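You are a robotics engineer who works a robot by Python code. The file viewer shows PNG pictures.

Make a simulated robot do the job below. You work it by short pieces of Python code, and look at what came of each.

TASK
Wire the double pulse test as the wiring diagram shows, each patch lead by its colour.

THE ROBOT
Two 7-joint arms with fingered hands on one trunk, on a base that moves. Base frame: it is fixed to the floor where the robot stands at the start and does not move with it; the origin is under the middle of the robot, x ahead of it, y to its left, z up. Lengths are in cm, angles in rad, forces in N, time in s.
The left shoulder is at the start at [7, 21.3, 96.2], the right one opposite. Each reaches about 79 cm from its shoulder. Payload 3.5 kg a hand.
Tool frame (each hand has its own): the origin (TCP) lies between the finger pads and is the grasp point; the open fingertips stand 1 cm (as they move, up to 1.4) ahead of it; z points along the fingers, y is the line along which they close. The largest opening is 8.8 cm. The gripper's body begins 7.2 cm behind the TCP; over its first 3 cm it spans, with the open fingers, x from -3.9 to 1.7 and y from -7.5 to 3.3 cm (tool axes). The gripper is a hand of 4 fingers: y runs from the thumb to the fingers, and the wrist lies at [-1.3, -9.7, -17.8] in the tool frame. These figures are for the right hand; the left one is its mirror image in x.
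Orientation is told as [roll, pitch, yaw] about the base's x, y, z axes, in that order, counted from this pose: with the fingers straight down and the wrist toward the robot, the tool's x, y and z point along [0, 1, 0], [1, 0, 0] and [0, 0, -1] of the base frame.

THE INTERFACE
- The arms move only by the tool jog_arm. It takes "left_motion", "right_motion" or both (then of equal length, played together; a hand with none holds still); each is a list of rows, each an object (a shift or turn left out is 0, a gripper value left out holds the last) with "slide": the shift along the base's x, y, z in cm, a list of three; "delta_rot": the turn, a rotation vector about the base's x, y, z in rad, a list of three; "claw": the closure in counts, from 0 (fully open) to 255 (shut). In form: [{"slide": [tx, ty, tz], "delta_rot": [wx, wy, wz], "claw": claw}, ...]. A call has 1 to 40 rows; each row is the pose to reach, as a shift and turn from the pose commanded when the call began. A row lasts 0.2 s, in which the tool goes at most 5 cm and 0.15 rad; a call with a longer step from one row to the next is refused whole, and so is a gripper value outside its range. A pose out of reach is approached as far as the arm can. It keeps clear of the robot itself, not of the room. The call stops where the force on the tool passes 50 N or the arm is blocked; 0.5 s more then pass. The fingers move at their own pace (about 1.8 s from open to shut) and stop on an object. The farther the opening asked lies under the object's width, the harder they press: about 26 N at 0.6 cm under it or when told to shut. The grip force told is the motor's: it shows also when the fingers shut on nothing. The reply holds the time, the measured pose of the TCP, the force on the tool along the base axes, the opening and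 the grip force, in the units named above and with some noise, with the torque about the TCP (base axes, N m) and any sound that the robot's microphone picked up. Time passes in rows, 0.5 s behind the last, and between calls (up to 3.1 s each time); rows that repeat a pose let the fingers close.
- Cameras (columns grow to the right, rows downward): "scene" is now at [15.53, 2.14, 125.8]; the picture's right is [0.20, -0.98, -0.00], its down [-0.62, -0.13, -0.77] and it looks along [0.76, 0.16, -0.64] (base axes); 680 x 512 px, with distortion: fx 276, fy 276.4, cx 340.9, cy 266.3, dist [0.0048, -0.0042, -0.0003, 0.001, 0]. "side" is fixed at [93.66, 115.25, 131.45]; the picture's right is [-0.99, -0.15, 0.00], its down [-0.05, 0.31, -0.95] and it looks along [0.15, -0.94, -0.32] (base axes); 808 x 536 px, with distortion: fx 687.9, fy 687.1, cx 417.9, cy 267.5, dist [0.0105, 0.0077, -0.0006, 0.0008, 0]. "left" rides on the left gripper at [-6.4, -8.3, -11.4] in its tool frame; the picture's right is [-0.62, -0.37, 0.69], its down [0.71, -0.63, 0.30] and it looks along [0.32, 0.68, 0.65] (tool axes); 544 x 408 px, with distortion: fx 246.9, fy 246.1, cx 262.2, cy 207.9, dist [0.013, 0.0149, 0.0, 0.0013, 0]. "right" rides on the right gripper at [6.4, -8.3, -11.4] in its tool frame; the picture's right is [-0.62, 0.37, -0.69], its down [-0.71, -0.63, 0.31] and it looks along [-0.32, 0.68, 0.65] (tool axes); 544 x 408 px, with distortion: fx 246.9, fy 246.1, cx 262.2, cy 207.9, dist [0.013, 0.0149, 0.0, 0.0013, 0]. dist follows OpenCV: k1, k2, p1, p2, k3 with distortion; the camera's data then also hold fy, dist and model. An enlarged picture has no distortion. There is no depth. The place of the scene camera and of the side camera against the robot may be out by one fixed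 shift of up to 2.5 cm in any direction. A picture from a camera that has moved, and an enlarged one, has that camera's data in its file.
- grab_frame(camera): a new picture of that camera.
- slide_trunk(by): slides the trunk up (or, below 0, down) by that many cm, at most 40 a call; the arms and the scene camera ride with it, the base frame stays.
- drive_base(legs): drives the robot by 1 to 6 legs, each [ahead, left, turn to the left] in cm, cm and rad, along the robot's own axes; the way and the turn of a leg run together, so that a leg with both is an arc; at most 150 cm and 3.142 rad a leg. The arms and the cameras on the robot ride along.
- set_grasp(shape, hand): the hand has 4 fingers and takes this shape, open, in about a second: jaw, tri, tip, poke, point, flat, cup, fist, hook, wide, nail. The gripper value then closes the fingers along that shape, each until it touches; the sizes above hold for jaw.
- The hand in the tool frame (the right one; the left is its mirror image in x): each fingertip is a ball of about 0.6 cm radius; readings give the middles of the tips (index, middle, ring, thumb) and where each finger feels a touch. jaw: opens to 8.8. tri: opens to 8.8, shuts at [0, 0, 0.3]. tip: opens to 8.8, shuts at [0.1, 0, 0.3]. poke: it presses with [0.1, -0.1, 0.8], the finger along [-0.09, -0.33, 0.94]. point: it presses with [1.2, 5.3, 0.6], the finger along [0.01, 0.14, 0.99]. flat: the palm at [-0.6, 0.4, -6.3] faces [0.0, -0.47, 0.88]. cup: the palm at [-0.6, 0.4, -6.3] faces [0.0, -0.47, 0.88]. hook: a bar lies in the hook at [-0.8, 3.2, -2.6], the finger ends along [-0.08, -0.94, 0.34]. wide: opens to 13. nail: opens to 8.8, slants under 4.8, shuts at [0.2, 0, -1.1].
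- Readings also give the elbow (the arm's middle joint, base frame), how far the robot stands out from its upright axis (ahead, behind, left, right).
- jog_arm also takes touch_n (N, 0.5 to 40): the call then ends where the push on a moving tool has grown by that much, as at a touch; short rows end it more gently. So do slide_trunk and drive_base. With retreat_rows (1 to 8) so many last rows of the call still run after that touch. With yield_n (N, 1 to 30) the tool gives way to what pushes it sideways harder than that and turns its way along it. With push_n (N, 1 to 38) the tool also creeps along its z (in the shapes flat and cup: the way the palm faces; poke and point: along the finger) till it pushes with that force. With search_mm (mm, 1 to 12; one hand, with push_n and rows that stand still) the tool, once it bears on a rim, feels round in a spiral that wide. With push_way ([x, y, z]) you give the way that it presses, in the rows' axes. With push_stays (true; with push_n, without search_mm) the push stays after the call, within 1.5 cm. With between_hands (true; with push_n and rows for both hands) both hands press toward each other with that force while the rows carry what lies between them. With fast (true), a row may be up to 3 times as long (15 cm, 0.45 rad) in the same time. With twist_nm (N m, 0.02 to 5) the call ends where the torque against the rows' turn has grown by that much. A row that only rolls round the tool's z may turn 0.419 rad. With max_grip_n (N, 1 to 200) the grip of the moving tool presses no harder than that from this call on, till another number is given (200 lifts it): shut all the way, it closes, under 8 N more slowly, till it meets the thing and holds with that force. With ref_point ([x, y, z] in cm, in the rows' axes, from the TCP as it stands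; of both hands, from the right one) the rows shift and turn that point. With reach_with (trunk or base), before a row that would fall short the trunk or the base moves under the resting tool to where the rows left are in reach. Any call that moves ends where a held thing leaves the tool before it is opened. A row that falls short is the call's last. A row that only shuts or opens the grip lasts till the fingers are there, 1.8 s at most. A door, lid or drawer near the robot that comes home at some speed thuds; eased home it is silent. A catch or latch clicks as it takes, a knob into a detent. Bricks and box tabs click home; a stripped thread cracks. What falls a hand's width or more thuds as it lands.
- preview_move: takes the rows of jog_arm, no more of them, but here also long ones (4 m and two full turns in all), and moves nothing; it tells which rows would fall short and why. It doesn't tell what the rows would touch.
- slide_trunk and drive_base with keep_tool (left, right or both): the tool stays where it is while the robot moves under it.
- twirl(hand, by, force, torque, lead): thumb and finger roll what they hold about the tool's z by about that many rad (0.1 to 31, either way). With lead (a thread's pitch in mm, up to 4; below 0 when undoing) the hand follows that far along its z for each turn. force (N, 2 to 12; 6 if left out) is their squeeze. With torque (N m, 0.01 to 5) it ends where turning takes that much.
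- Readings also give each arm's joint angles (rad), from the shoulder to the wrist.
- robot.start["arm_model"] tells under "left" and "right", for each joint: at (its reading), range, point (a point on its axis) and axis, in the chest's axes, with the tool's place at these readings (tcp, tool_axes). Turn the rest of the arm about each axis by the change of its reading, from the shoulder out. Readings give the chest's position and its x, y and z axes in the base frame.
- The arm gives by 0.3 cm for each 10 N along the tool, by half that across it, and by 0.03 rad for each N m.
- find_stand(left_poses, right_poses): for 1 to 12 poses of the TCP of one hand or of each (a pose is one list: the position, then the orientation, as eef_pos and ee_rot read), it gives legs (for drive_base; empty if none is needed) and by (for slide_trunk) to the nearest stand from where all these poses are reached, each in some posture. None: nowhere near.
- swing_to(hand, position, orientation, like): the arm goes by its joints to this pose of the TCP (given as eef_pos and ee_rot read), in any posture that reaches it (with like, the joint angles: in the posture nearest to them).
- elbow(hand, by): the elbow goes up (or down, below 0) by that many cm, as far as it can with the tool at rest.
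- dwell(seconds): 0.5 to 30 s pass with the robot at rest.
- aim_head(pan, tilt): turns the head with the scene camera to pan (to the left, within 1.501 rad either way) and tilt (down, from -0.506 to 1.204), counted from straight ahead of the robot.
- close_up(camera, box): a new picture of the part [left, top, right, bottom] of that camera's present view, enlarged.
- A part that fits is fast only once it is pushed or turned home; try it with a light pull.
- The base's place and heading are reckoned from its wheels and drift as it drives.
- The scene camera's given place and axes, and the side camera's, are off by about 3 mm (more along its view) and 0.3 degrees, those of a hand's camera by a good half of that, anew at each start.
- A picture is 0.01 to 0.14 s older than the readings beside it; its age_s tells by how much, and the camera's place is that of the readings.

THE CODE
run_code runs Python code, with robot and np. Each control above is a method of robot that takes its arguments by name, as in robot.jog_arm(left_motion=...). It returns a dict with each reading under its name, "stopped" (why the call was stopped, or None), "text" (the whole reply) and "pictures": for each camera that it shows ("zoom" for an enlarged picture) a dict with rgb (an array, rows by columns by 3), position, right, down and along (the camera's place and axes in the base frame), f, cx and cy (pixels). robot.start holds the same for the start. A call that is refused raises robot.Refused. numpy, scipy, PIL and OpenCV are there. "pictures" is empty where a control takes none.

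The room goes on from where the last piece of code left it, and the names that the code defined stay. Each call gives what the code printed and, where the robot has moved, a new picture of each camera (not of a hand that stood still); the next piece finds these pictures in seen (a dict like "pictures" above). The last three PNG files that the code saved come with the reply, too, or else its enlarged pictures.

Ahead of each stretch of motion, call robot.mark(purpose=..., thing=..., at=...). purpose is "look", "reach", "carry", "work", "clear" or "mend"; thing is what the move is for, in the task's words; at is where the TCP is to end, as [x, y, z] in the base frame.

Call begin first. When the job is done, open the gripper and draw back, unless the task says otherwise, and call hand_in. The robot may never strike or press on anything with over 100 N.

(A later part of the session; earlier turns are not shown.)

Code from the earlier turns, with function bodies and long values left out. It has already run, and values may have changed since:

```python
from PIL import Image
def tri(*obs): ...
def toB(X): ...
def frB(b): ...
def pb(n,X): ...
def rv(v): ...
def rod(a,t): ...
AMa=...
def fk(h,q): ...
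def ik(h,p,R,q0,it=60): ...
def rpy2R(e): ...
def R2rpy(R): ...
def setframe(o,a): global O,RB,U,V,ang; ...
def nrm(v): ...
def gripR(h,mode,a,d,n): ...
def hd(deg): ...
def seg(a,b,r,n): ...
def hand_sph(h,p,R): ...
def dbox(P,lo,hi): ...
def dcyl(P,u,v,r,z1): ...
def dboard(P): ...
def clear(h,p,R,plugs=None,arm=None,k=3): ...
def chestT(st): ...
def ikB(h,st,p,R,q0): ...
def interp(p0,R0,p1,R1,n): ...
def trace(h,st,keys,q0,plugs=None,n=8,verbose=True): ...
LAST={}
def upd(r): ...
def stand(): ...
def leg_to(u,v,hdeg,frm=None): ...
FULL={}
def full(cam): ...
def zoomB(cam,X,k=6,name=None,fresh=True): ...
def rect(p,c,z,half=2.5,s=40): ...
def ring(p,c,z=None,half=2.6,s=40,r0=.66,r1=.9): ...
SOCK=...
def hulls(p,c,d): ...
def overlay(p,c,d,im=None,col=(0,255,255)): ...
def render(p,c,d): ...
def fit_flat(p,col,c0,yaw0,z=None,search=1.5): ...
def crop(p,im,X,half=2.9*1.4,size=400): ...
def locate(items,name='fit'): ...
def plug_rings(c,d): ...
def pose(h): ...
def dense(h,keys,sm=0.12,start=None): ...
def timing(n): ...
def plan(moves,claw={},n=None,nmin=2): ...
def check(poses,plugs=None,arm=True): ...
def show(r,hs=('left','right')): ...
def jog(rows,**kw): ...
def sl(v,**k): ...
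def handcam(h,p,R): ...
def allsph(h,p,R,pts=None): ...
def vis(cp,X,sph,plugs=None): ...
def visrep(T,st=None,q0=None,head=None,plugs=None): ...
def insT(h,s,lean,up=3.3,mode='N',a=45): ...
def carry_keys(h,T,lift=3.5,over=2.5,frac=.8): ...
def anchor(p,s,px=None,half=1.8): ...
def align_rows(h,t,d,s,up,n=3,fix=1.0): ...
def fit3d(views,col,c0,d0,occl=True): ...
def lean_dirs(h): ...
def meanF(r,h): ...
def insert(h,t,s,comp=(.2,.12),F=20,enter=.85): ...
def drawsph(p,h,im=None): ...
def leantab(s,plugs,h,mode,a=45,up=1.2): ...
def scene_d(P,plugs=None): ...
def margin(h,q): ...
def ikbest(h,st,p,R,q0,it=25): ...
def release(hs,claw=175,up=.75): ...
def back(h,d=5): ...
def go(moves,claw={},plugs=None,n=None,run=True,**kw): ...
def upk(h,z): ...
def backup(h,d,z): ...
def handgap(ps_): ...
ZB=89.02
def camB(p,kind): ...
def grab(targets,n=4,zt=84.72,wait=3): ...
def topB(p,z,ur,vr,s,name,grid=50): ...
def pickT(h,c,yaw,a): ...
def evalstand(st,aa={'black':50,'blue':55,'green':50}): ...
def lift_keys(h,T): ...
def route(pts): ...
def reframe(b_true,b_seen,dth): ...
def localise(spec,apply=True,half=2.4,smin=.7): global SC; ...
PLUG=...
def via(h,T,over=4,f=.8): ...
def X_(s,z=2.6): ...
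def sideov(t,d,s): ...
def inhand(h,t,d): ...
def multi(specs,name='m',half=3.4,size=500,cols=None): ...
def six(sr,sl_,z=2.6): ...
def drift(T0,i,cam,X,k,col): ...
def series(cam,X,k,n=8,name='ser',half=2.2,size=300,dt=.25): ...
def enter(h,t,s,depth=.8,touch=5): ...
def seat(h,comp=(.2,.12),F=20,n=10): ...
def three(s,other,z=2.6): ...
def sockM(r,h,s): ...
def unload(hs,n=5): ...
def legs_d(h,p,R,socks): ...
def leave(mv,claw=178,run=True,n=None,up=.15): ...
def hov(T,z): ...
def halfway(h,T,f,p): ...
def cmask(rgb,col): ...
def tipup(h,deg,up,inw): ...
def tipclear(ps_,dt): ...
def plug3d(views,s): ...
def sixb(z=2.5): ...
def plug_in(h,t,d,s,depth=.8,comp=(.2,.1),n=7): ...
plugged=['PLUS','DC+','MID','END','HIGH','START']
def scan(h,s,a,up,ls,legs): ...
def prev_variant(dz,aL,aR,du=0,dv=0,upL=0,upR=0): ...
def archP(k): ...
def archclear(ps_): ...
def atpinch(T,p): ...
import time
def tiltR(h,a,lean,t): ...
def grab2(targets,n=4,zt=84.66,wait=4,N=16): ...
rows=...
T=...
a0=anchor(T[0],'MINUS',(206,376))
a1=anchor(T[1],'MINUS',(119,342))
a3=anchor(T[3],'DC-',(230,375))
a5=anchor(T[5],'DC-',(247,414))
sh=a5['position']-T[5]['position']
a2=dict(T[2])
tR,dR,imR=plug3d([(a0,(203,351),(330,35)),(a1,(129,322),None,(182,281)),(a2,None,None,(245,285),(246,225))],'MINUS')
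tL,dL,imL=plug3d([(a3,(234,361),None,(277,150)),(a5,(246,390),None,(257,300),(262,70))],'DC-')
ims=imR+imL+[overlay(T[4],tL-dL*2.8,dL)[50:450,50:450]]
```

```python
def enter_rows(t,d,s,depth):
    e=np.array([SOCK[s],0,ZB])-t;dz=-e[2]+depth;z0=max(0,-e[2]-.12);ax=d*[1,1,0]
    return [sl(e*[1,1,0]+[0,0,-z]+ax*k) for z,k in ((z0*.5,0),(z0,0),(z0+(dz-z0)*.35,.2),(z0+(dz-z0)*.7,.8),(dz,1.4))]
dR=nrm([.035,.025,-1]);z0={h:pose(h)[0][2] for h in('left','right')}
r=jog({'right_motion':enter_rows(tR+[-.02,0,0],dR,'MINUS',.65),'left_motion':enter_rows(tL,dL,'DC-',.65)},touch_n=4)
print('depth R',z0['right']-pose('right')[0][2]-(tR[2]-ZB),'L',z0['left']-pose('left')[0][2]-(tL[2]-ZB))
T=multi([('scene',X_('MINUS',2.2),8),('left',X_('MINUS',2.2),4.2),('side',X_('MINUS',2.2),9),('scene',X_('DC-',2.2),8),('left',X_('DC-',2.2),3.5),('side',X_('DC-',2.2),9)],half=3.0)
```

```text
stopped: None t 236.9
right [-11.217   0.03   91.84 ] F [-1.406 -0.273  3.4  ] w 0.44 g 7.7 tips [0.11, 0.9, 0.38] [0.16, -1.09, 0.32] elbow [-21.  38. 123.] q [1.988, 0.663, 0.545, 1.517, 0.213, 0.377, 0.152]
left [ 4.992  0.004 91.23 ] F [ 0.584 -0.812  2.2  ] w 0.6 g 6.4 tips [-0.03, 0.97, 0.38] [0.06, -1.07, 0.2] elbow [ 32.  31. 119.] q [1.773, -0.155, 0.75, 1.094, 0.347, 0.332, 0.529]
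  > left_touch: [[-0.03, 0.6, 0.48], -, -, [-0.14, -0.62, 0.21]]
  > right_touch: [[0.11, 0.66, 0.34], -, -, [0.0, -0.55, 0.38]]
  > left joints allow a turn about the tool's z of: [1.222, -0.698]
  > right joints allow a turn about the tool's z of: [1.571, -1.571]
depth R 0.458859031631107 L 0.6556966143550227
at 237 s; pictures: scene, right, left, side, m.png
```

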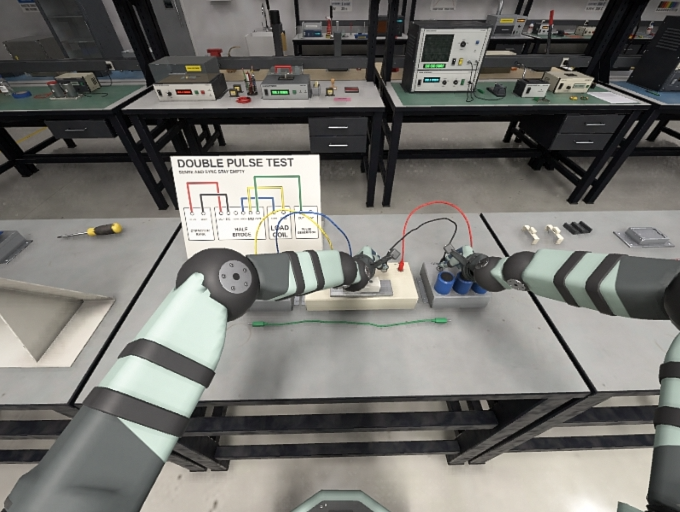

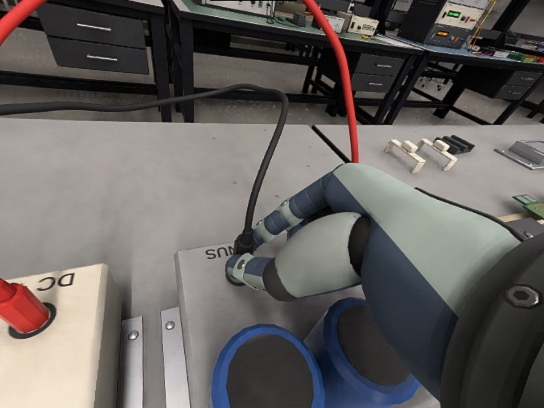

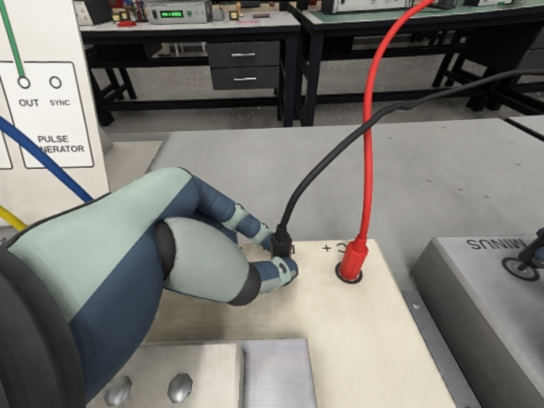

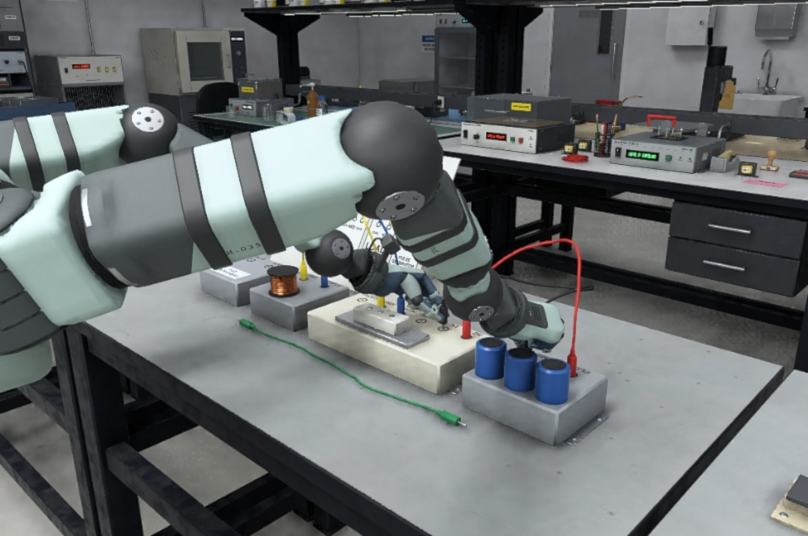

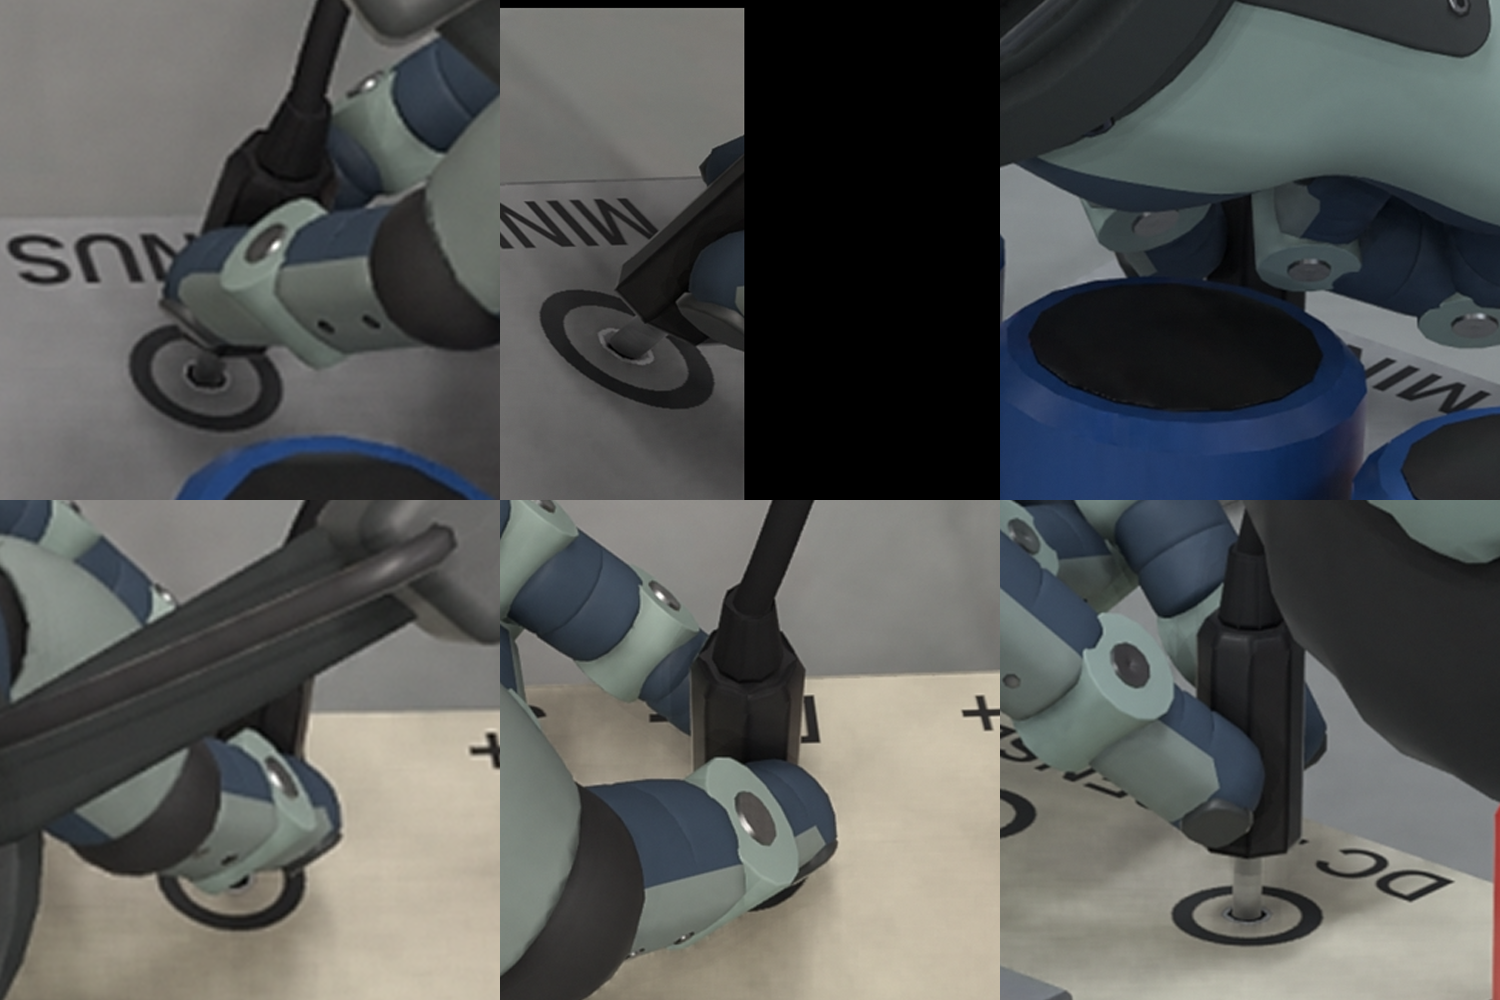

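```python
r=jog({h+'_motion':[sl([0,0,0],claw=255) for _ in range(3)] for h in('left','right')},max_grip_n=22)
```

```text
stopped: None t 238.5
left [ 5.009 -0.02  91.19 ] F [-0.403 -1.152  2.4  ] w 0.28 g 22.3 tips [-0.17, 0.76, 0.44] [-0.12, -0.98, 0.21] elbow [ 32.  31. 119.] q [1.772, -0.155, 0.75, 1.093, 0.347, 0.33, 0.527]
right [-11.18    0.167  91.7  ] F [-0.045 -0.279  3.3  ] w 0.43 g 21.9 tips [0.03, 0.76, 0.38] [0.01, -1.02, 0.22] elbow [-21.  38. 123.] q [1.986, 0.661, 0.545, 1.517, 0.211, 0.377, 0.154]
  > left_mean force: [-0.54, -0.83, 2.59]
  > left_touch: [[-0.07, 0.54, 0.37], -, -, [-0.08, -0.61, 0.21]]
  > right_mean force: [0.52, 0.29, 2.82]
  > right_touch: [[0.08, 0.59, 0.3], -, -, [-0.01, -0.62, 0.31]]
  > left joints allow a turn about the tool's z of: [1.222, -0.698]
  > right joints allow a turn about the tool's z of: [1.571, -1.571]
at 239 s; pictures: scene, side
```

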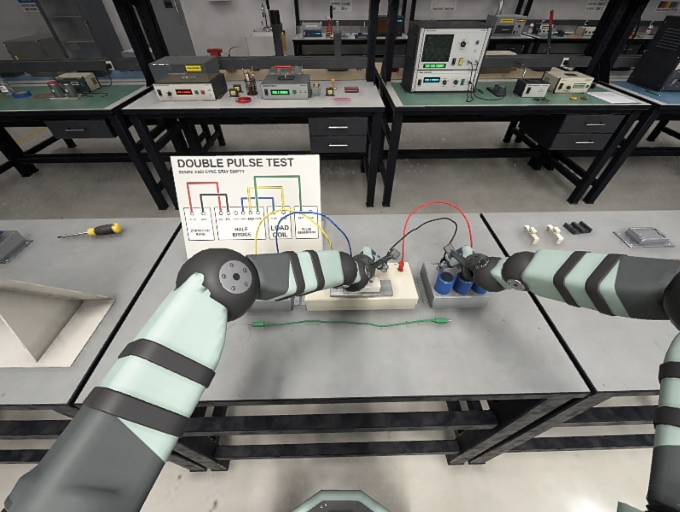

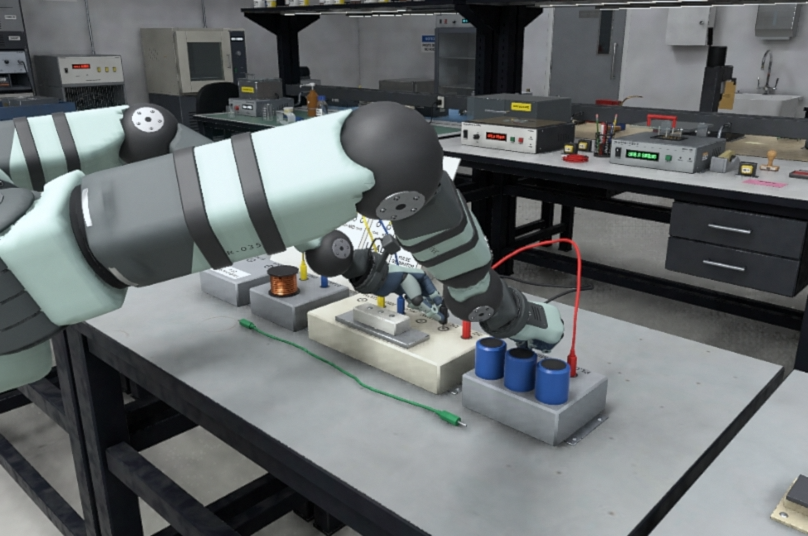

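```python
def press(h,s,comp=(.2,.1),n=7,F=20):
    r=seat(h,comp=comp,F=F,n=n);sockM(r,h,s);ok='snap' in r['text']
    if ok: unload([h],n=4)
    return ok
robot.mark(purpose='work',thing='black plug into DC-',at=[float(x) for x in frB([SOCK['DC-'],0,ZB+1.4])])
okL=press('left','DC-')
if okL:
    robot.mark(purpose='work',thing='black plug into MINUS',at=[float(x) for x in frB([SOCK['MINUS'],0,ZB+1.8])])
    okR=press('right','MINUS')
T=multi([('scene',X_('MINUS',2.2),8),('left',X_('MINUS',2.2),4.2),('side',X_('MINUS',2.2),9),('scene',X_('DC-',2.2),8),('left',X_('DC-',2.2),3.5),('side',X_('DC-',2.2),9)],half=3.0)
```

```text
stopped: None t 240.2
left [ 5.17  -0.003 90.18 ] F [-0.812 -0.584 17.8  ] w 0.35 g 22.4 tips [-0.17, 0.76, 0.44] [-0.32, -1.01, 0.21] elbow [ 32.  31. 118.] q [1.733, -0.161, 0.73, 1.07, 0.312, 0.356, 0.52]
  > left_mean force: [-1.46, -0.91, 13.12]
  > left_touch: [[-0.13, 0.46, 0.44], -, -, [-0.33, -0.75, 0.22]]
  > right_mean force: [-0.67, -0.18, 2.86]
  > right_touch: [[0.12, 0.66, 0.34], -, -, [-0.01, -0.58, 0.19]]
  > left joints allow a turn about the tool's z of: [1.222, -0.698]
  > heard: snap
F [-0.653 -1.592 13.12 ] tau [-0.051  0.037  0.03 ] r [ 0.547 -0.003  1.61 ] M at pin [-0.026 -0.045  0.021]
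stopped: None t 241.4
left [ 5.134 -0.005 90.17 ] F [-1.779 -3.006  2.4  ] w 0.33 g 21.9 tips [-0.17, 0.76, 0.44] [-0.07, -0.94, 0.23] elbow [ 32.  31. 118.] q [1.751, -0.159, 0.738, 1.086, 0.332, 0.344, 0.525]
  > left_mean force: [-2.51, -1.16, 7.3]
  > left_touch: [[-0.08, 0.66, 0.43], -, -, [-0.13, -0.57, 0.18]]
  > right_mean force: [-0.47, -0.18, 3.79]
  > right_touch: [[0.1, 0.64, 0.28], -, -, [0.02, -0.61, 0.33]]
  > left joints allow a turn about the tool's z of: [1.222, -0.698]
stopped: None t 243.3
right [-11.345   0.036  90.47 ] F [-2.977  0.198 17.2  ] w 0.5 g 22.1 tips [0.03, 0.76, 0.29] [0.42, -1.03, 0.17] elbow [-21.  37. 122.] q [1.944, 0.658, 0.538, 1.497, 0.164, 0.401, 0.143]
  > left_mean force: [-5.57, -1.83, 2.2]
  > left_touch: [[-0.09, 0.59, 0.37], -, -, [0.02, -0.66, 0.19]]
  > right_mean force: [-2.13, 0.14, 14.28]
  > right_touch: [[0.14, 0.51, 0.22], -, -, [0.31, -0.6, 0.17]]
  > right joints allow a turn about the tool's z of: [1.396, -1.396]
  > heard: snap
F [-1.81  -1.131 14.28 ] tau [-0.096 -0.02   0.01 ] r [-0.315  0.036  1.9  ] M at pin [-0.07  -0.01   0.014]
stopped: None t 244.5
right [-11.276   0.197  90.65 ] F [-0.913 -4.723  3.2  ] w 0.5 g 21.5 tips [0.03, 0.76, 0.29] [0.18, -0.88, 0.21] elbow [-21.  38. 123.] q [1.963, 0.66, 0.538, 1.513, 0.188, 0.394, 0.15]
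  > left_mean force: [-3.87, -0.5, 3.91]
  > left_touch: [[-0.11, 0.64, 0.33], -, -, [0.0, -0.62, 0.3]]
  > right_mean force: [-2.72, -1.85, 6.42]
  > right_touch: [[0.15, 0.57, 0.26], -, -, [0.09, -0.62, 0.23]]
  > right joints allow a turn about the tool's z of: [1.396, -1.396]
at 245 s; pictures: scene, right, left, side, m.png
```

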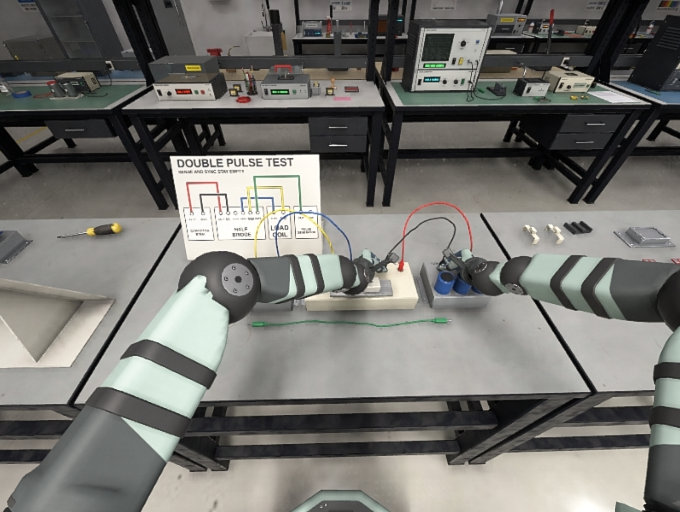

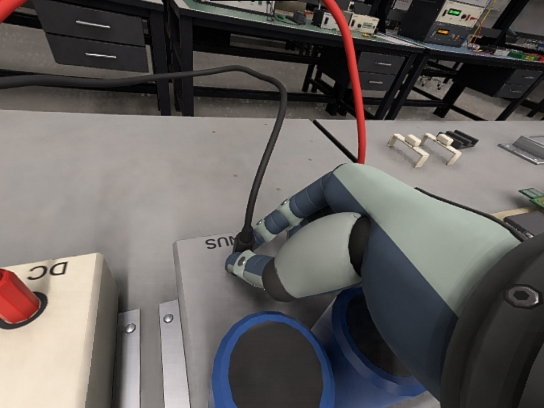

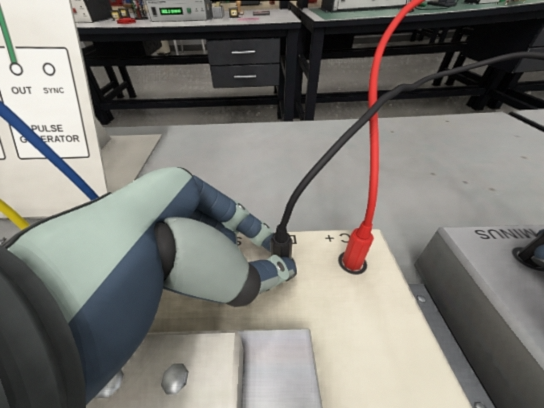

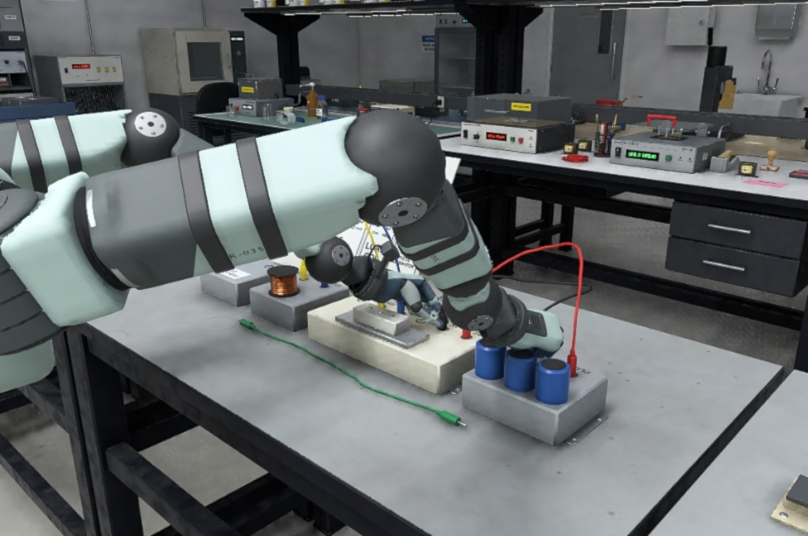

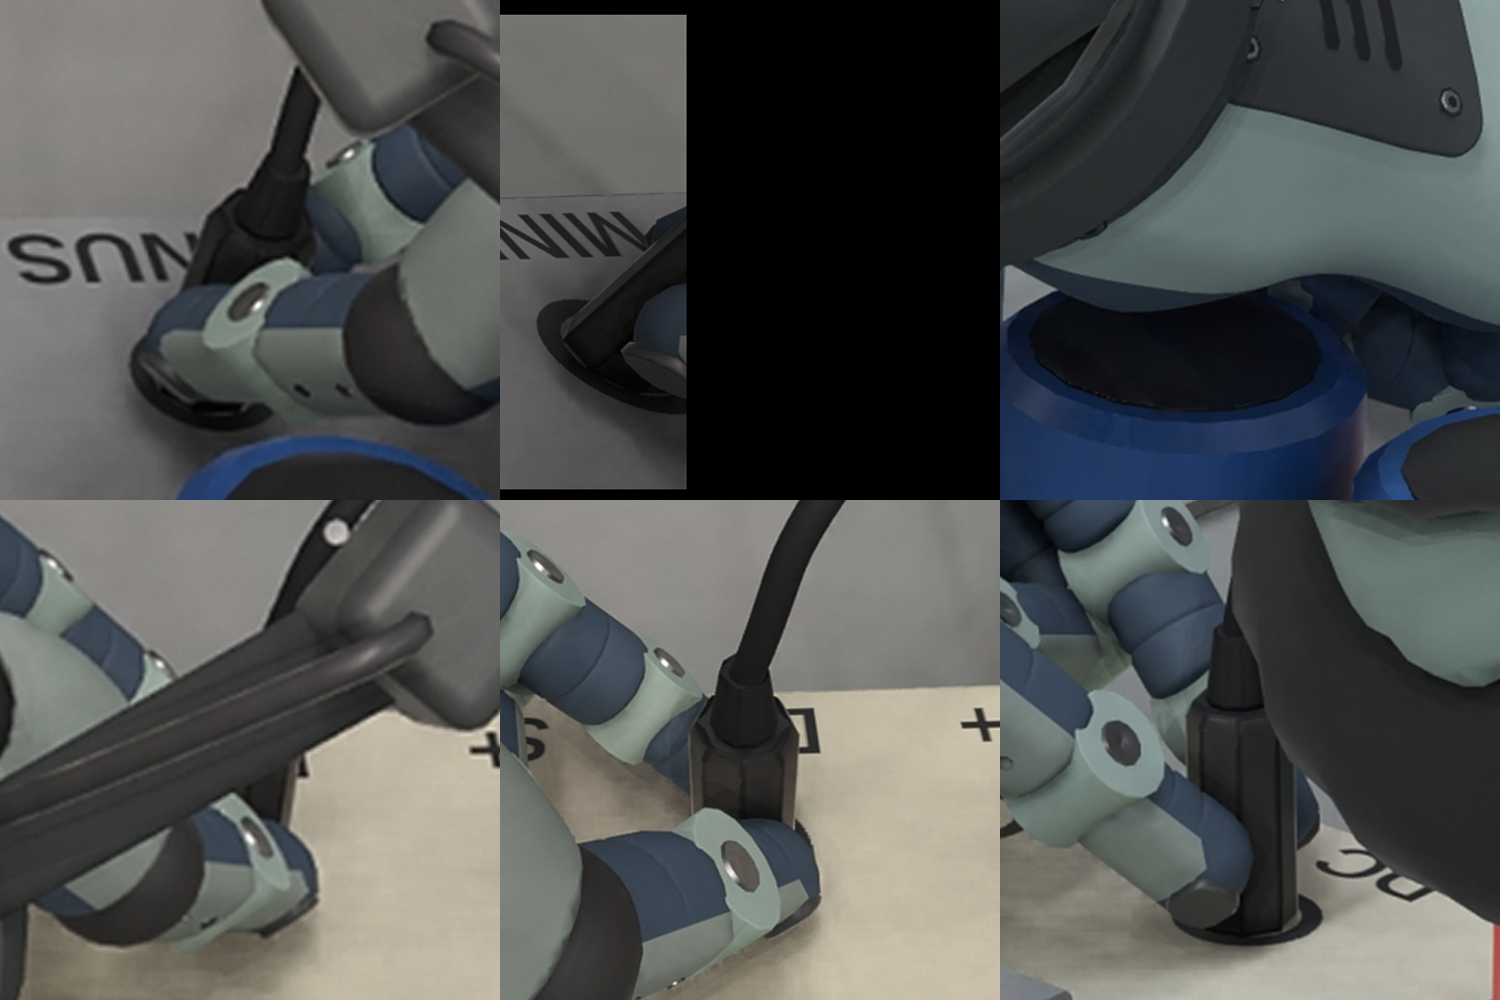

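```python
plugged+=['MINUS','DC-']
o=locate([('scene','green',PLUG['green'][0],180),('side','green',PLUG['green'][0],180,8),('scene','green',PLUG['green'][2],0),('side','green',PLUG['green'][2],0,8)])
for a in (45,52):
    scan('right','GATE',a,1.4,[70,80,90,100,110,120],['MID','START','HIGH'])
for a in (45,52):
    scan('left','OUT',a,1.4,[0,20,40,60],['END','START'])
print(np.round(stand(),2))
```

```text
scene green [-8.532 14.017 84.65 ] 178.7 0.94
side green [-8.58  14.047 84.65 ] 179.3 0.87
scene green [37.841 13.995 84.65 ] -0.0 0.94
side green [37.904 14.073 84.65 ] -0.5 0.95
   GATE 45 1.4 70 [(2.0, 'idx', 'plugMID'), (2.0, 'ring', 'module')] {'MID': (2.5, 'idx'), 'START': (1.3, 'cam'), 'HIGH': (6.9, 'idx')}
   GATE 45 1.4 80 [(1.3, 'ring', 'module'), (1.7, 'idx', 'plugMID')] {'MID': (2.1, 'idx'), 'START': (2.0, 'cam'), 'HIGH': (6.5, 'idx')}
   GATE 45 1.4 90 [(0.8, 'ring', 'module'), (1.5, 'idx', 'plugMID')] {'MID': (1.9, 'idx'), 'START': (3.3, 'cam'), 'HIGH': (6.0, 'mid')}
   GATE 45 1.4 100 [(0.6, 'ring', 'module'), (1.1, 'idx', 'plugMID')] {'MID': (1.3, 'idx'), 'START': (4.7, 'cam'), 'HIGH': (5.4, 'mid')}
   GATE 45 1.4 110 [(0.5, 'mid', 'plugMID'), (0.9, 'ring', 'module')] {'MID': (0.9, 'idx'), 'START': (6.2, 'cam'), 'HIGH': (5.0, 'mid')}
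   GATE 45 1.4 120 [(-0.1, 'mid', 'plugMID'), (1.1, 'ring', 'module')] {'MID': (0.3, 'mid'), 'START': (7.7, 'cam'), 'HIGH': (4.4, 'mid')}
   GATE 52 1.4 70 [(1.9, 'idx', 'plugMID'), (2.2, 'ring', 'module')] {'MID': (2.4, 'idx'), 'START': (1.8, 'cam'), 'HIGH': (6.8, 'idx')}
   GATE 52 1.4 80 [(1.6, 'ring', 'module'), (1.7, 'idx', 'plugMID')] {'MID': (2.1, 'idx'), 'START': (1.8, 'cam'), 'HIGH': (6.4, 'idx')}
   GATE 52 1.4 90 [(1.2, 'ring', 'module'), (1.4, 'idx', 'plugMID')] {'MID': (1.7, 'idx'), 'START': (2.4, 'cam'), 'HIGH': (5.9, 'mid')}
   GATE 52 1.4 100 [(1.0, 'mid', 'plugMID'), (1.1, 'ring', 'module')] {'MID': (1.2, 'idx'), 'START': (3.6, 'cam'), 'HIGH': (5.4, 'mid')}
   GATE 52 1.4 110 [(0.4, 'mid', 'plugMID'), (1.4, 'ring', 'module')] {'MID': (0.8, 'mid'), 'START': (4.9, 'cam'), 'HIGH': (5.0, 'mid')}
   GATE 52 1.4 120 [(-0.1, 'mid', 'plugMID'), (1.7, 'ring', 'module')] {'MID': (0.3, 'mid'), 'START': (6.3, 'cam'), 'HIGH': (4.5, 'mid')}
   OUT 45 1.4 0 [(6.0, 'ring', 'table'), (9.1, 'ring', 'board')] {'END': (11.1, 'idx'), 'START': (17.1, 'idx')}
   OUT 45 1.4 20 [(6.0, 'ring', 'table'), (10.3, 'mid', 'board')] {'END': (10.7, 'thumb'), 'START': (16.7, 'thumb')}
   OUT 45 1.4 40 [(6.0, 'ring', 'table'), (9.5, 'thumb', 'plugEND')] {'END': (10.0, 'thumb'), 'START': (15.7, 'cam')}
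   OUT 45 1.4 60 [(6.0, 'ring', 'table'), (8.8, 'thumb', 'plugEND')] {'END': (8.2, 'cam'), 'START': (12.4, 'cam')}
   OUT 52 1.4 0 [(6.5, 'ring', 'table'), (9.4, 'ring', 'board')] {'END': (10.9, 'idx'), 'START': (17.0, 'idx')}
   OUT 52 1.4 20 [(6.5, 'ring', 'table'), (10.1, 'thumb', 'plugEND')] {'END': (10.6, 'thumb'), 'START': (16.6, 'thumb')}
   OUT 52 1.4 40 [(6.5, 'ring', 'table'), (9.4, 'thumb', 'plugEND')] {'END': (9.7, 'cam'), 'START': (14.1, 'cam')}
   OUT 52 1.4 60 [(6.5, 'ring', 'table'), (8.7, 'thumb', 'plugEND')] {'END': (6.8, 'cam'), 'START': (11.0, 'cam')}
[ 18.32  67.04 -90.93 115.52]
at 245 s; pictures: fit.png
```

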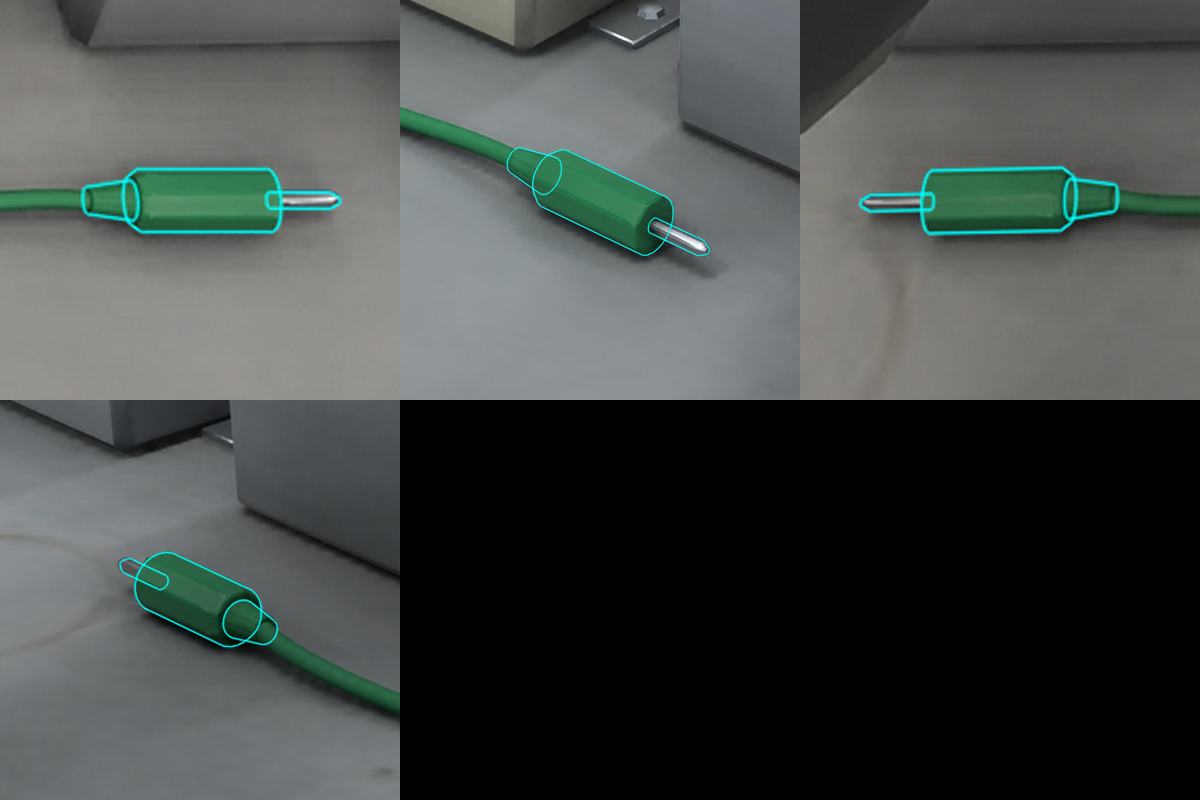

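```python
A_=(-8.55,14.03);ya=179;B_=(37.87,14.02);yb=0;aR=50;aL=47
TR_=pickT('right',A_,ya,aR);TL_=pickT('left',B_,yb,aL)
st0=stand()
qR,okR=trace('right',st0,[backup('right',3,3),halfway('right',TR_,.4,(-10,10,100)),hov(TR_,2.5),TR_],LAST['right_joint angles'])
qL,okL=trace('left',st0,[backup('left',3,2),halfway('left',TL_,.3,(14,11,99)),hov(TL_,2.5),TL_],LAST['left_joint angles'])
for su in (18.3,25,30,35,40,45):
  for sv in (67,):
    st=(su,sv,-90.9,115.5);o=[]
    for l in (90,100,105):
        T_=insT('right','GATE',l,1.5,'N',aR);q,ok=trace('right',st,[halfway('right',T_,.0,(su-21,14,100)),T_],[2.0,.5,.55,1.6,.5,.3,.2],verbose=False);q2,ok2,_=ikbest('right',st,*T_,q);o.append((l,ok2,round(margin('right',q2),2),q2.round(1).tolist()))
    print(su,sv,'R',o)
    o=[]
    for l in (0,20,40):
        T_=insT('left','OUT',l,1.5,'N',aL);q2,ok2,_=ikbest('left',st,*T_,np.array([1.9,.5,.6,1.4,.2,.3,.2]));o.append((l,ok2,round(margin('left',q2),2),q2.round(1).tolist()))
    print('      L',o)
print(AMa['right']['rng'])
```

```text
right [-12.589   1.547  96.485] ok [2.15 0.75 0.51 1.62 0.28 0.33 0.13] elbow [-23.  40. 126.] [(3.5, 'ring', 'caps'), (3.8, 'ring', 'plugPLUS'), (4.3, 'idx', 'plugMINUS')]
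right [-10.  10. 100.] ok [2.44 0.48 0.46 1.91 0.77 0.3  0.07] elbow [-16.  41. 134.] [(7.1, 'idx', 'caps'), (10.6, 'idx', 'plugMINUS'), (11.3, 'thumb', 'capbox')]
right [-7.936 14.019 87.43 ] ok [ 1.97 -0.17  0.36  1.72  1.16  0.31 -0.05] elbow [  3.  32. 124.] [(0.7, 'mid', 'capbox'), (1.2, 'idx', 'hb'), (2.2, 'ring', 'caps')]
right [-7.936 14.019 84.93 ] ok [ 1.89 -0.19  0.34  1.66  1.15  0.33 -0.03] elbow [  3.  32. 122.] [(0.6, 'idx', 'table'), (0.6, 'mid', 'capbox'), (0.9, 'mid', 'hb')]
left [ 6.991  0.835 94.814] ok [ 1.88 -0.09  0.78  1.23  0.38  0.34  0.55] elbow [ 34.  31. 122.] [(1.7, 'ring', 'plugHIGH'), (3.3, 'idx', 'plugDC-'), (3.6, 'thumb', 'module')]
left [14. 11. 99.] ok [ 2.27 -0.08  0.83  1.7   0.78  0.17  0.57] elbow [ 35.  36. 133.] [(7.6, 'idx', 'module'), (10.4, 'idx', 'hb'), (10.5, 'idx', 'plugHIGH')]
left [37.265 14.02  87.441] ok [ 2.02 -0.38  0.33  1.7   1.06  0.12  0.08] elbow [ 27.  34. 125.] [(0.6, 'mid', 'coilbox'), (1.4, 'mid', 'coil'), (3.2, 'idx', 'table')]
left [37.265 14.02  84.941] ok [ 1.93 -0.38  0.31  1.65  1.08  0.15  0.09] elbow [ 27.  33. 123.] [(0.4, 'mid', 'coilbox'), (0.7, 'idx', 'table'), (1.4, 'mid', 'coil')]
18.3 67 R [(90, False, 0.02, [1.2, -0.4, 2.0, 0.6, 0.2, 1.6, -0.3]), (100, True, 0.03, [1.2, -0.4, 2.0, 0.6, 0.1, 1.5, -0.5]), (105, True, 0.12, [1.1, -0.3, 2.0, 0.7, 0.1, 1.5, -0.6])]
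      L [(0, True, 0.74, [1.6, 0.8, 0.9, 0.8, -0.1, -0.7, -0.5]), (20, True, 1.19, [1.8, 0.9, 0.8, 1.2, 0.0, -0.2, -0.3]), (40, True, 1.05, [1.8, 1.0, 0.9, 1.5, 0.2, 0.3, -0.1])]
25 67 R [(90, True, 0.18, [1.2, -0.2, 2.0, 0.7, 0.2, 1.7, -0.4]), (100, True, 0.21, [1.3, -0.2, 2.1, 0.7, 1.0, 1.5, 0.2]), (105, True, 0.17, [1.4, -0.2, 1.7, 0.6, 1.3, 1.1, 0.6])]
      L [(0, True, 0.99, [1.7, 0.8, 0.8, 1.0, -0.0, -0.5, -0.4]), (20, True, 1.15, [1.7, 0.9, 0.9, 1.4, 0.1, -0.0, -0.3]), (40, True, 0.97, [1.8, 0.9, 0.9, 1.5, 0.3, 0.4, -0.0])]
30 67 R [(90, True, 0.24, [1.3, -0.2, 2.1, 0.6, 1.1, 1.6, 0.4]), (100, True, 0.13, [1.6, -0.3, 1.0, 0.7, 1.3, 0.4, 1.1]), (105, True, 0.19, [1.7, -0.2, 0.9, 0.9, 1.3, 0.4, 1.2])]
      L [(0, True, 1.1, [1.7, 0.7, 0.8, 1.1, -0.0, -0.4, -0.4]), (20, True, 1.08, [1.7, 0.8, 0.9, 1.4, 0.1, 0.1, -0.3]), (40, True, 0.94, [1.8, 0.7, 1.0, 1.6, 0.4, 0.5, 0.1])]
35 67 R [(90, True, 0.09, [1.7, -0.3, 0.7, 0.7, 1.3, 0.1, 1.3]), (100, True, 0.23, [1.8, -0.2, 0.7, 1.0, 1.2, 0.3, 1.3]), (105, True, 0.3, [1.8, -0.1, 0.8, 1.1, 1.2, 0.3, 1.3])]
      L [(0, True, 1.06, [1.7, 0.7, 0.9, 1.2, 0.0, -0.3, -0.4]), (20, True, 1.05, [1.7, 0.7, 0.9, 1.5, 0.2, 0.2, -0.2]), (40, True, 0.94, [1.7, 0.6, 1.0, 1.6, 0.5, 0.6, 0.2])]
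40 67 R [(90, True, 0.22, [1.8, -0.2, 0.6, 1.0, 1.2, 0.1, 1.4]), (100, True, 0.34, [1.9, -0.1, 0.6, 1.2, 1.1, 0.3, 1.4]), (105, True, 0.4, [1.9, -0.0, 0.7, 1.3, 1.1, 0.3, 1.3])]
      L [(0, True, 0.98, [1.7, 0.6, 0.9, 1.2, 0.1, -0.2, -0.4]), (20, True, 1.01, [1.7, 0.6, 1.0, 1.5, 0.2, 0.3, -0.1]), (40, True, 0.9, [1.7, 0.5, 1.1, 1.5, 0.6, 0.6, 0.3])]
45 67 R [(90, True, 0.32, [1.8, -0.1, 0.5, 1.1, 1.1, 0.1, 1.5]), (100, True, 0.44, [1.9, 0.0, 0.6, 1.3, 1.0, 0.3, 1.4]), (105, True, 0.51, [1.9, 0.1, 0.6, 1.4, 1.0, 0.4, 1.3])]
      L [(0, True, 0.89, [1.7, 0.5, 1.0, 1.2, 0.1, -0.1, -0.3]), (20, True, 0.89, [1.7, 0.5, 1.1, 1.4, 0.3, 0.4, -0.1]), (40, True, 0.77, [1.7, 0.4, 1.1, 1.5, 0.7, 0.7, 0.3])]
[[-1.152  2.967]
 [-0.401  2.566]
 [-2.566  2.566]
 [ 0.035  2.513]
 [-1.466  1.466]
 [-2.007  2.007]
 [-3.002  3.002]]
at 245 s; pictures: none, as the robot has not moved
```

```python
h0=camB(FULL['scene'],'scene')['position'];print(h0,camB(FULL['side'],'side')['position'])
for su in (38,42,46):
    st=(su,67,-90.9,115.5);head=h0+[su-st0[0],0,0]
    for lR,lL in ((90,20),(98,0),(98,20),(98,40)):
        print(su,lR,lL);visrep({'right':insT('right','GATE',lR,3.4,'N',aR),'left':insT('left','OUT',lL,3.4,'N',aL)},st=st,q0={'right':[1.9,-.1,.6,1.2,1.1,.3,1.3],'left':[1.8,.6,.9,1.5,.2,.3,-.1]},head=head)
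```

```text
[ 17.672  52.538 145.111] [-59.585  75.95  132.611]
38 90 20
  right True [(1.7, 'idx', 'plugMID'), (3.0, 'ring', 'module'), (3.4, 'ring', 'hb')]
  left True [(3.2, 'ring', 'pg'), (8.2, 'ring', 'table'), (8.6, 'thumb', 'coilbox')]
   pin of right {'side': (1.0,), 'scene': (-4.4,), 'right': (-0.5, (242, 278)), 'left': (1.6, (691, 248))}
   pin of left {'side': (1.1,), 'scene': (0.6,), 'right': (1.5, (2639, -4371)), 'left': (-0.4, (280, 277))}
38 98 0
  right True [(1.6, 'mid', 'plugMID'), (2.9, 'ring', 'module'), (3.4, 'ring', 'hb')]
  left True [(3.2, 'ring', 'pg'), (8.2, 'ring', 'table'), (8.9, 'idx', 'coilbox')]
   pin of right {'side': (1.0,), 'scene': (-3.5,), 'right': (-0.5, (242, 278)), 'left': (1.6, (546, 168))}
   pin of left {'side': (1.1,), 'scene': (0.9,), 'right': (1.7, (10527, -14047)), 'left': (-0.4, (280, 277))}
38 98 20
  right True [(1.6, 'mid', 'plugMID'), (2.9, 'ring', 'module'), (3.4, 'ring', 'hb')]
  left True [(3.2, 'ring', 'pg'), (8.2, 'ring', 'table'), (8.6, 'thumb', 'coilbox')]
   pin of right {'side': (1.0,), 'scene': (-3.5,), 'right': (-0.5, (242, 278)), 'left': (1.5, (691, 248))}
   pin of left {'side': (1.1,), 'scene': (0.6,), 'right': (1.5, (10527, -14047)), 'left': (-0.4, (280, 277))}
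38 98 40
  right True [(1.6, 'mid', 'plugMID'), (2.9, 'ring', 'module'), (3.4, 'ring', 'hb')]
  left True [(3.2, 'ring', 'pg'), (7.9, 'thumb', 'coilbox'), (8.2, 'ring', 'table')]
   pin of right {'side': (1.0,), 'scene': (-3.5,), 'right': (-0.5, (242, 278)), 'left': (1.4, (946, 444))}
   pin of left {'side': (1.1,), 'scene': (0.5,), 'right': (1.3, (10527, -14047)), 'left': (-0.4, (280, 277))}
42 90 20
  right True [(1.7, 'idx', 'plugMID'), (3.0, 'ring', 'module'), (3.4, 'ring', 'hb')]
  left True [(3.2, 'ring', 'pg'), (8.2, 'ring', 'table'), (8.6, 'thumb', 'coilbox')]
   pin of right {'side': (1.0,), 'scene': (-3.1,), 'right': (-0.5, (242, 278)), 'left': (1.6, (691, 248))}
   pin of left {'side': (1.1,), 'scene': (0.5,), 'right': (1.5, (2639, -4371)), 'left': (-0.4, (280, 277))}
42 98 0
  right True [(1.6, 'mid', 'plugMID'), (2.9, 'ring', 'module'), (3.4, 'ring', 'hb')]
  left True [(3.2, 'ring', 'pg'), (8.2, 'ring', 'table'), (8.9, 'idx', 'coilbox')]
   pin of right {'side': (1.0,), 'scene': (-2.7,), 'right': (-0.5, (242, 278)), 'left': (1.6, (546, 168))}
   pin of left {'side': (1.1,), 'scene': (0.8,), 'right': (1.7, (10527, -14047)), 'left': (-0.4, (280, 277))}
42 98 20
  right True [(1.6, 'mid', 'plugMID'), (2.9, 'ring', 'module'), (3.4, 'ring', 'hb')]
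  left True [(3.2, 'ring', 'pg'), (8.2, 'ring', 'table'), (8.6, 'thumb', 'coilbox')]
   pin of right {'side': (1.0,), 'scene': (-2.7,), 'right': (-0.5, (242, 278)), 'left': (1.5, (691, 248))}
   pin of left {'side': (1.1,), 'scene': (0.5,), 'right': (1.5, (10527, -14047)), 'left': (-0.4, (280, 277))}
42 98 40
  right True [(1.6, 'mid', 'plugMID'), (2.9, 'ring', 'module'), (3.4, 'ring', 'hb')]
  left True [(3.2, 'ring', 'pg'), (7.9, 'thumb', 'coilbox'), (8.2, 'ring', 'table')]
   pin of right {'side': (1.0,), 'scene': (-2.7,), 'right': (-0.5, (242, 278)), 'left': (1.4, (946, 444))}
   pin of left {'side': (1.1,), 'scene': (0.4,), 'right': (1.3, (10527, -14047)), 'left': (-0.4, (280, 277))}
46 90 20
  right True [(1.7, 'idx', 'plugMID'), (3.0, 'ring', 'module'), (3.4, 'ring', 'hb')]
  left True [(3.2, 'ring', 'pg'), (8.2, 'ring', 'table'), (8.6, 'thumb', 'coilbox')]
   pin of right {'side': (1.0,), 'scene': (-2.6,), 'right': (-0.5, (242, 278)), 'left': (1.6, (691, 248))}
   pin of left {'side': (1.1,), 'scene': (0.5,), 'right': (1.5, (2639, -4371)), 'left': (-0.4, (280, 277))}
46 98 0
  right True [(1.6, 'mid', 'plugMID'), (2.9, 'ring', 'module'), (3.4, 'ring', 'hb')]
  left True [(3.2, 'ring', 'pg'), (8.2, 'ring', 'table'), (8.9, 'idx', 'coilbox')]
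   pin of right {'side': (1.0,), 'scene': (-2.7,), 'right': (-0.5, (242, 278)), 'left': (1.6, (546, 168))}
   pin of left {'side': (1.1,), 'scene': (0.7,), 'right': (1.7, (10527, -14047)), 'left': (-0.4, (280, 277))}
46 98 20
  right True [(1.6, 'mid', 'plugMID'), (2.9, 'ring', 'module'), (3.4, 'ring', 'hb')]
  left True [(3.2, 'ring', 'pg'), (8.2, 'ring', 'table'), (8.6, 'thumb', 'coilbox')]
   pin of right {'side': (1.0,), 'scene': (-2.7,), 'right': (-0.5, (242, 278)), 'left': (1.5, (691, 248))}
   pin of left {'side': (1.1,), 'scene': (0.5,), 'right': (1.5, (10527, -14047)), 'left': (-0.4, (280, 277))}
46 98 40
  right True [(1.6, 'mid', 'plugMID'), (2.9, 'ring', 'module'), (3.4, 'ring', 'hb')]
  left True [(3.2, 'ring', 'pg'), (7.9, 'thumb', 'coilbox'), (8.2, 'ring', 'table')]
   pin of right {'side': (1.0,), 'scene': (-2.7,), 'right': (-0.5, (242, 278)), 'left': (1.4, (946, 444))}
   pin of left {'side': (1.1,), 'scene': (0.4,), 'right': (1.3, (10527, -14047)), 'left': (-0.4, (280, 277))}
at 245 s; pictures: none, as the robot has not moved
```

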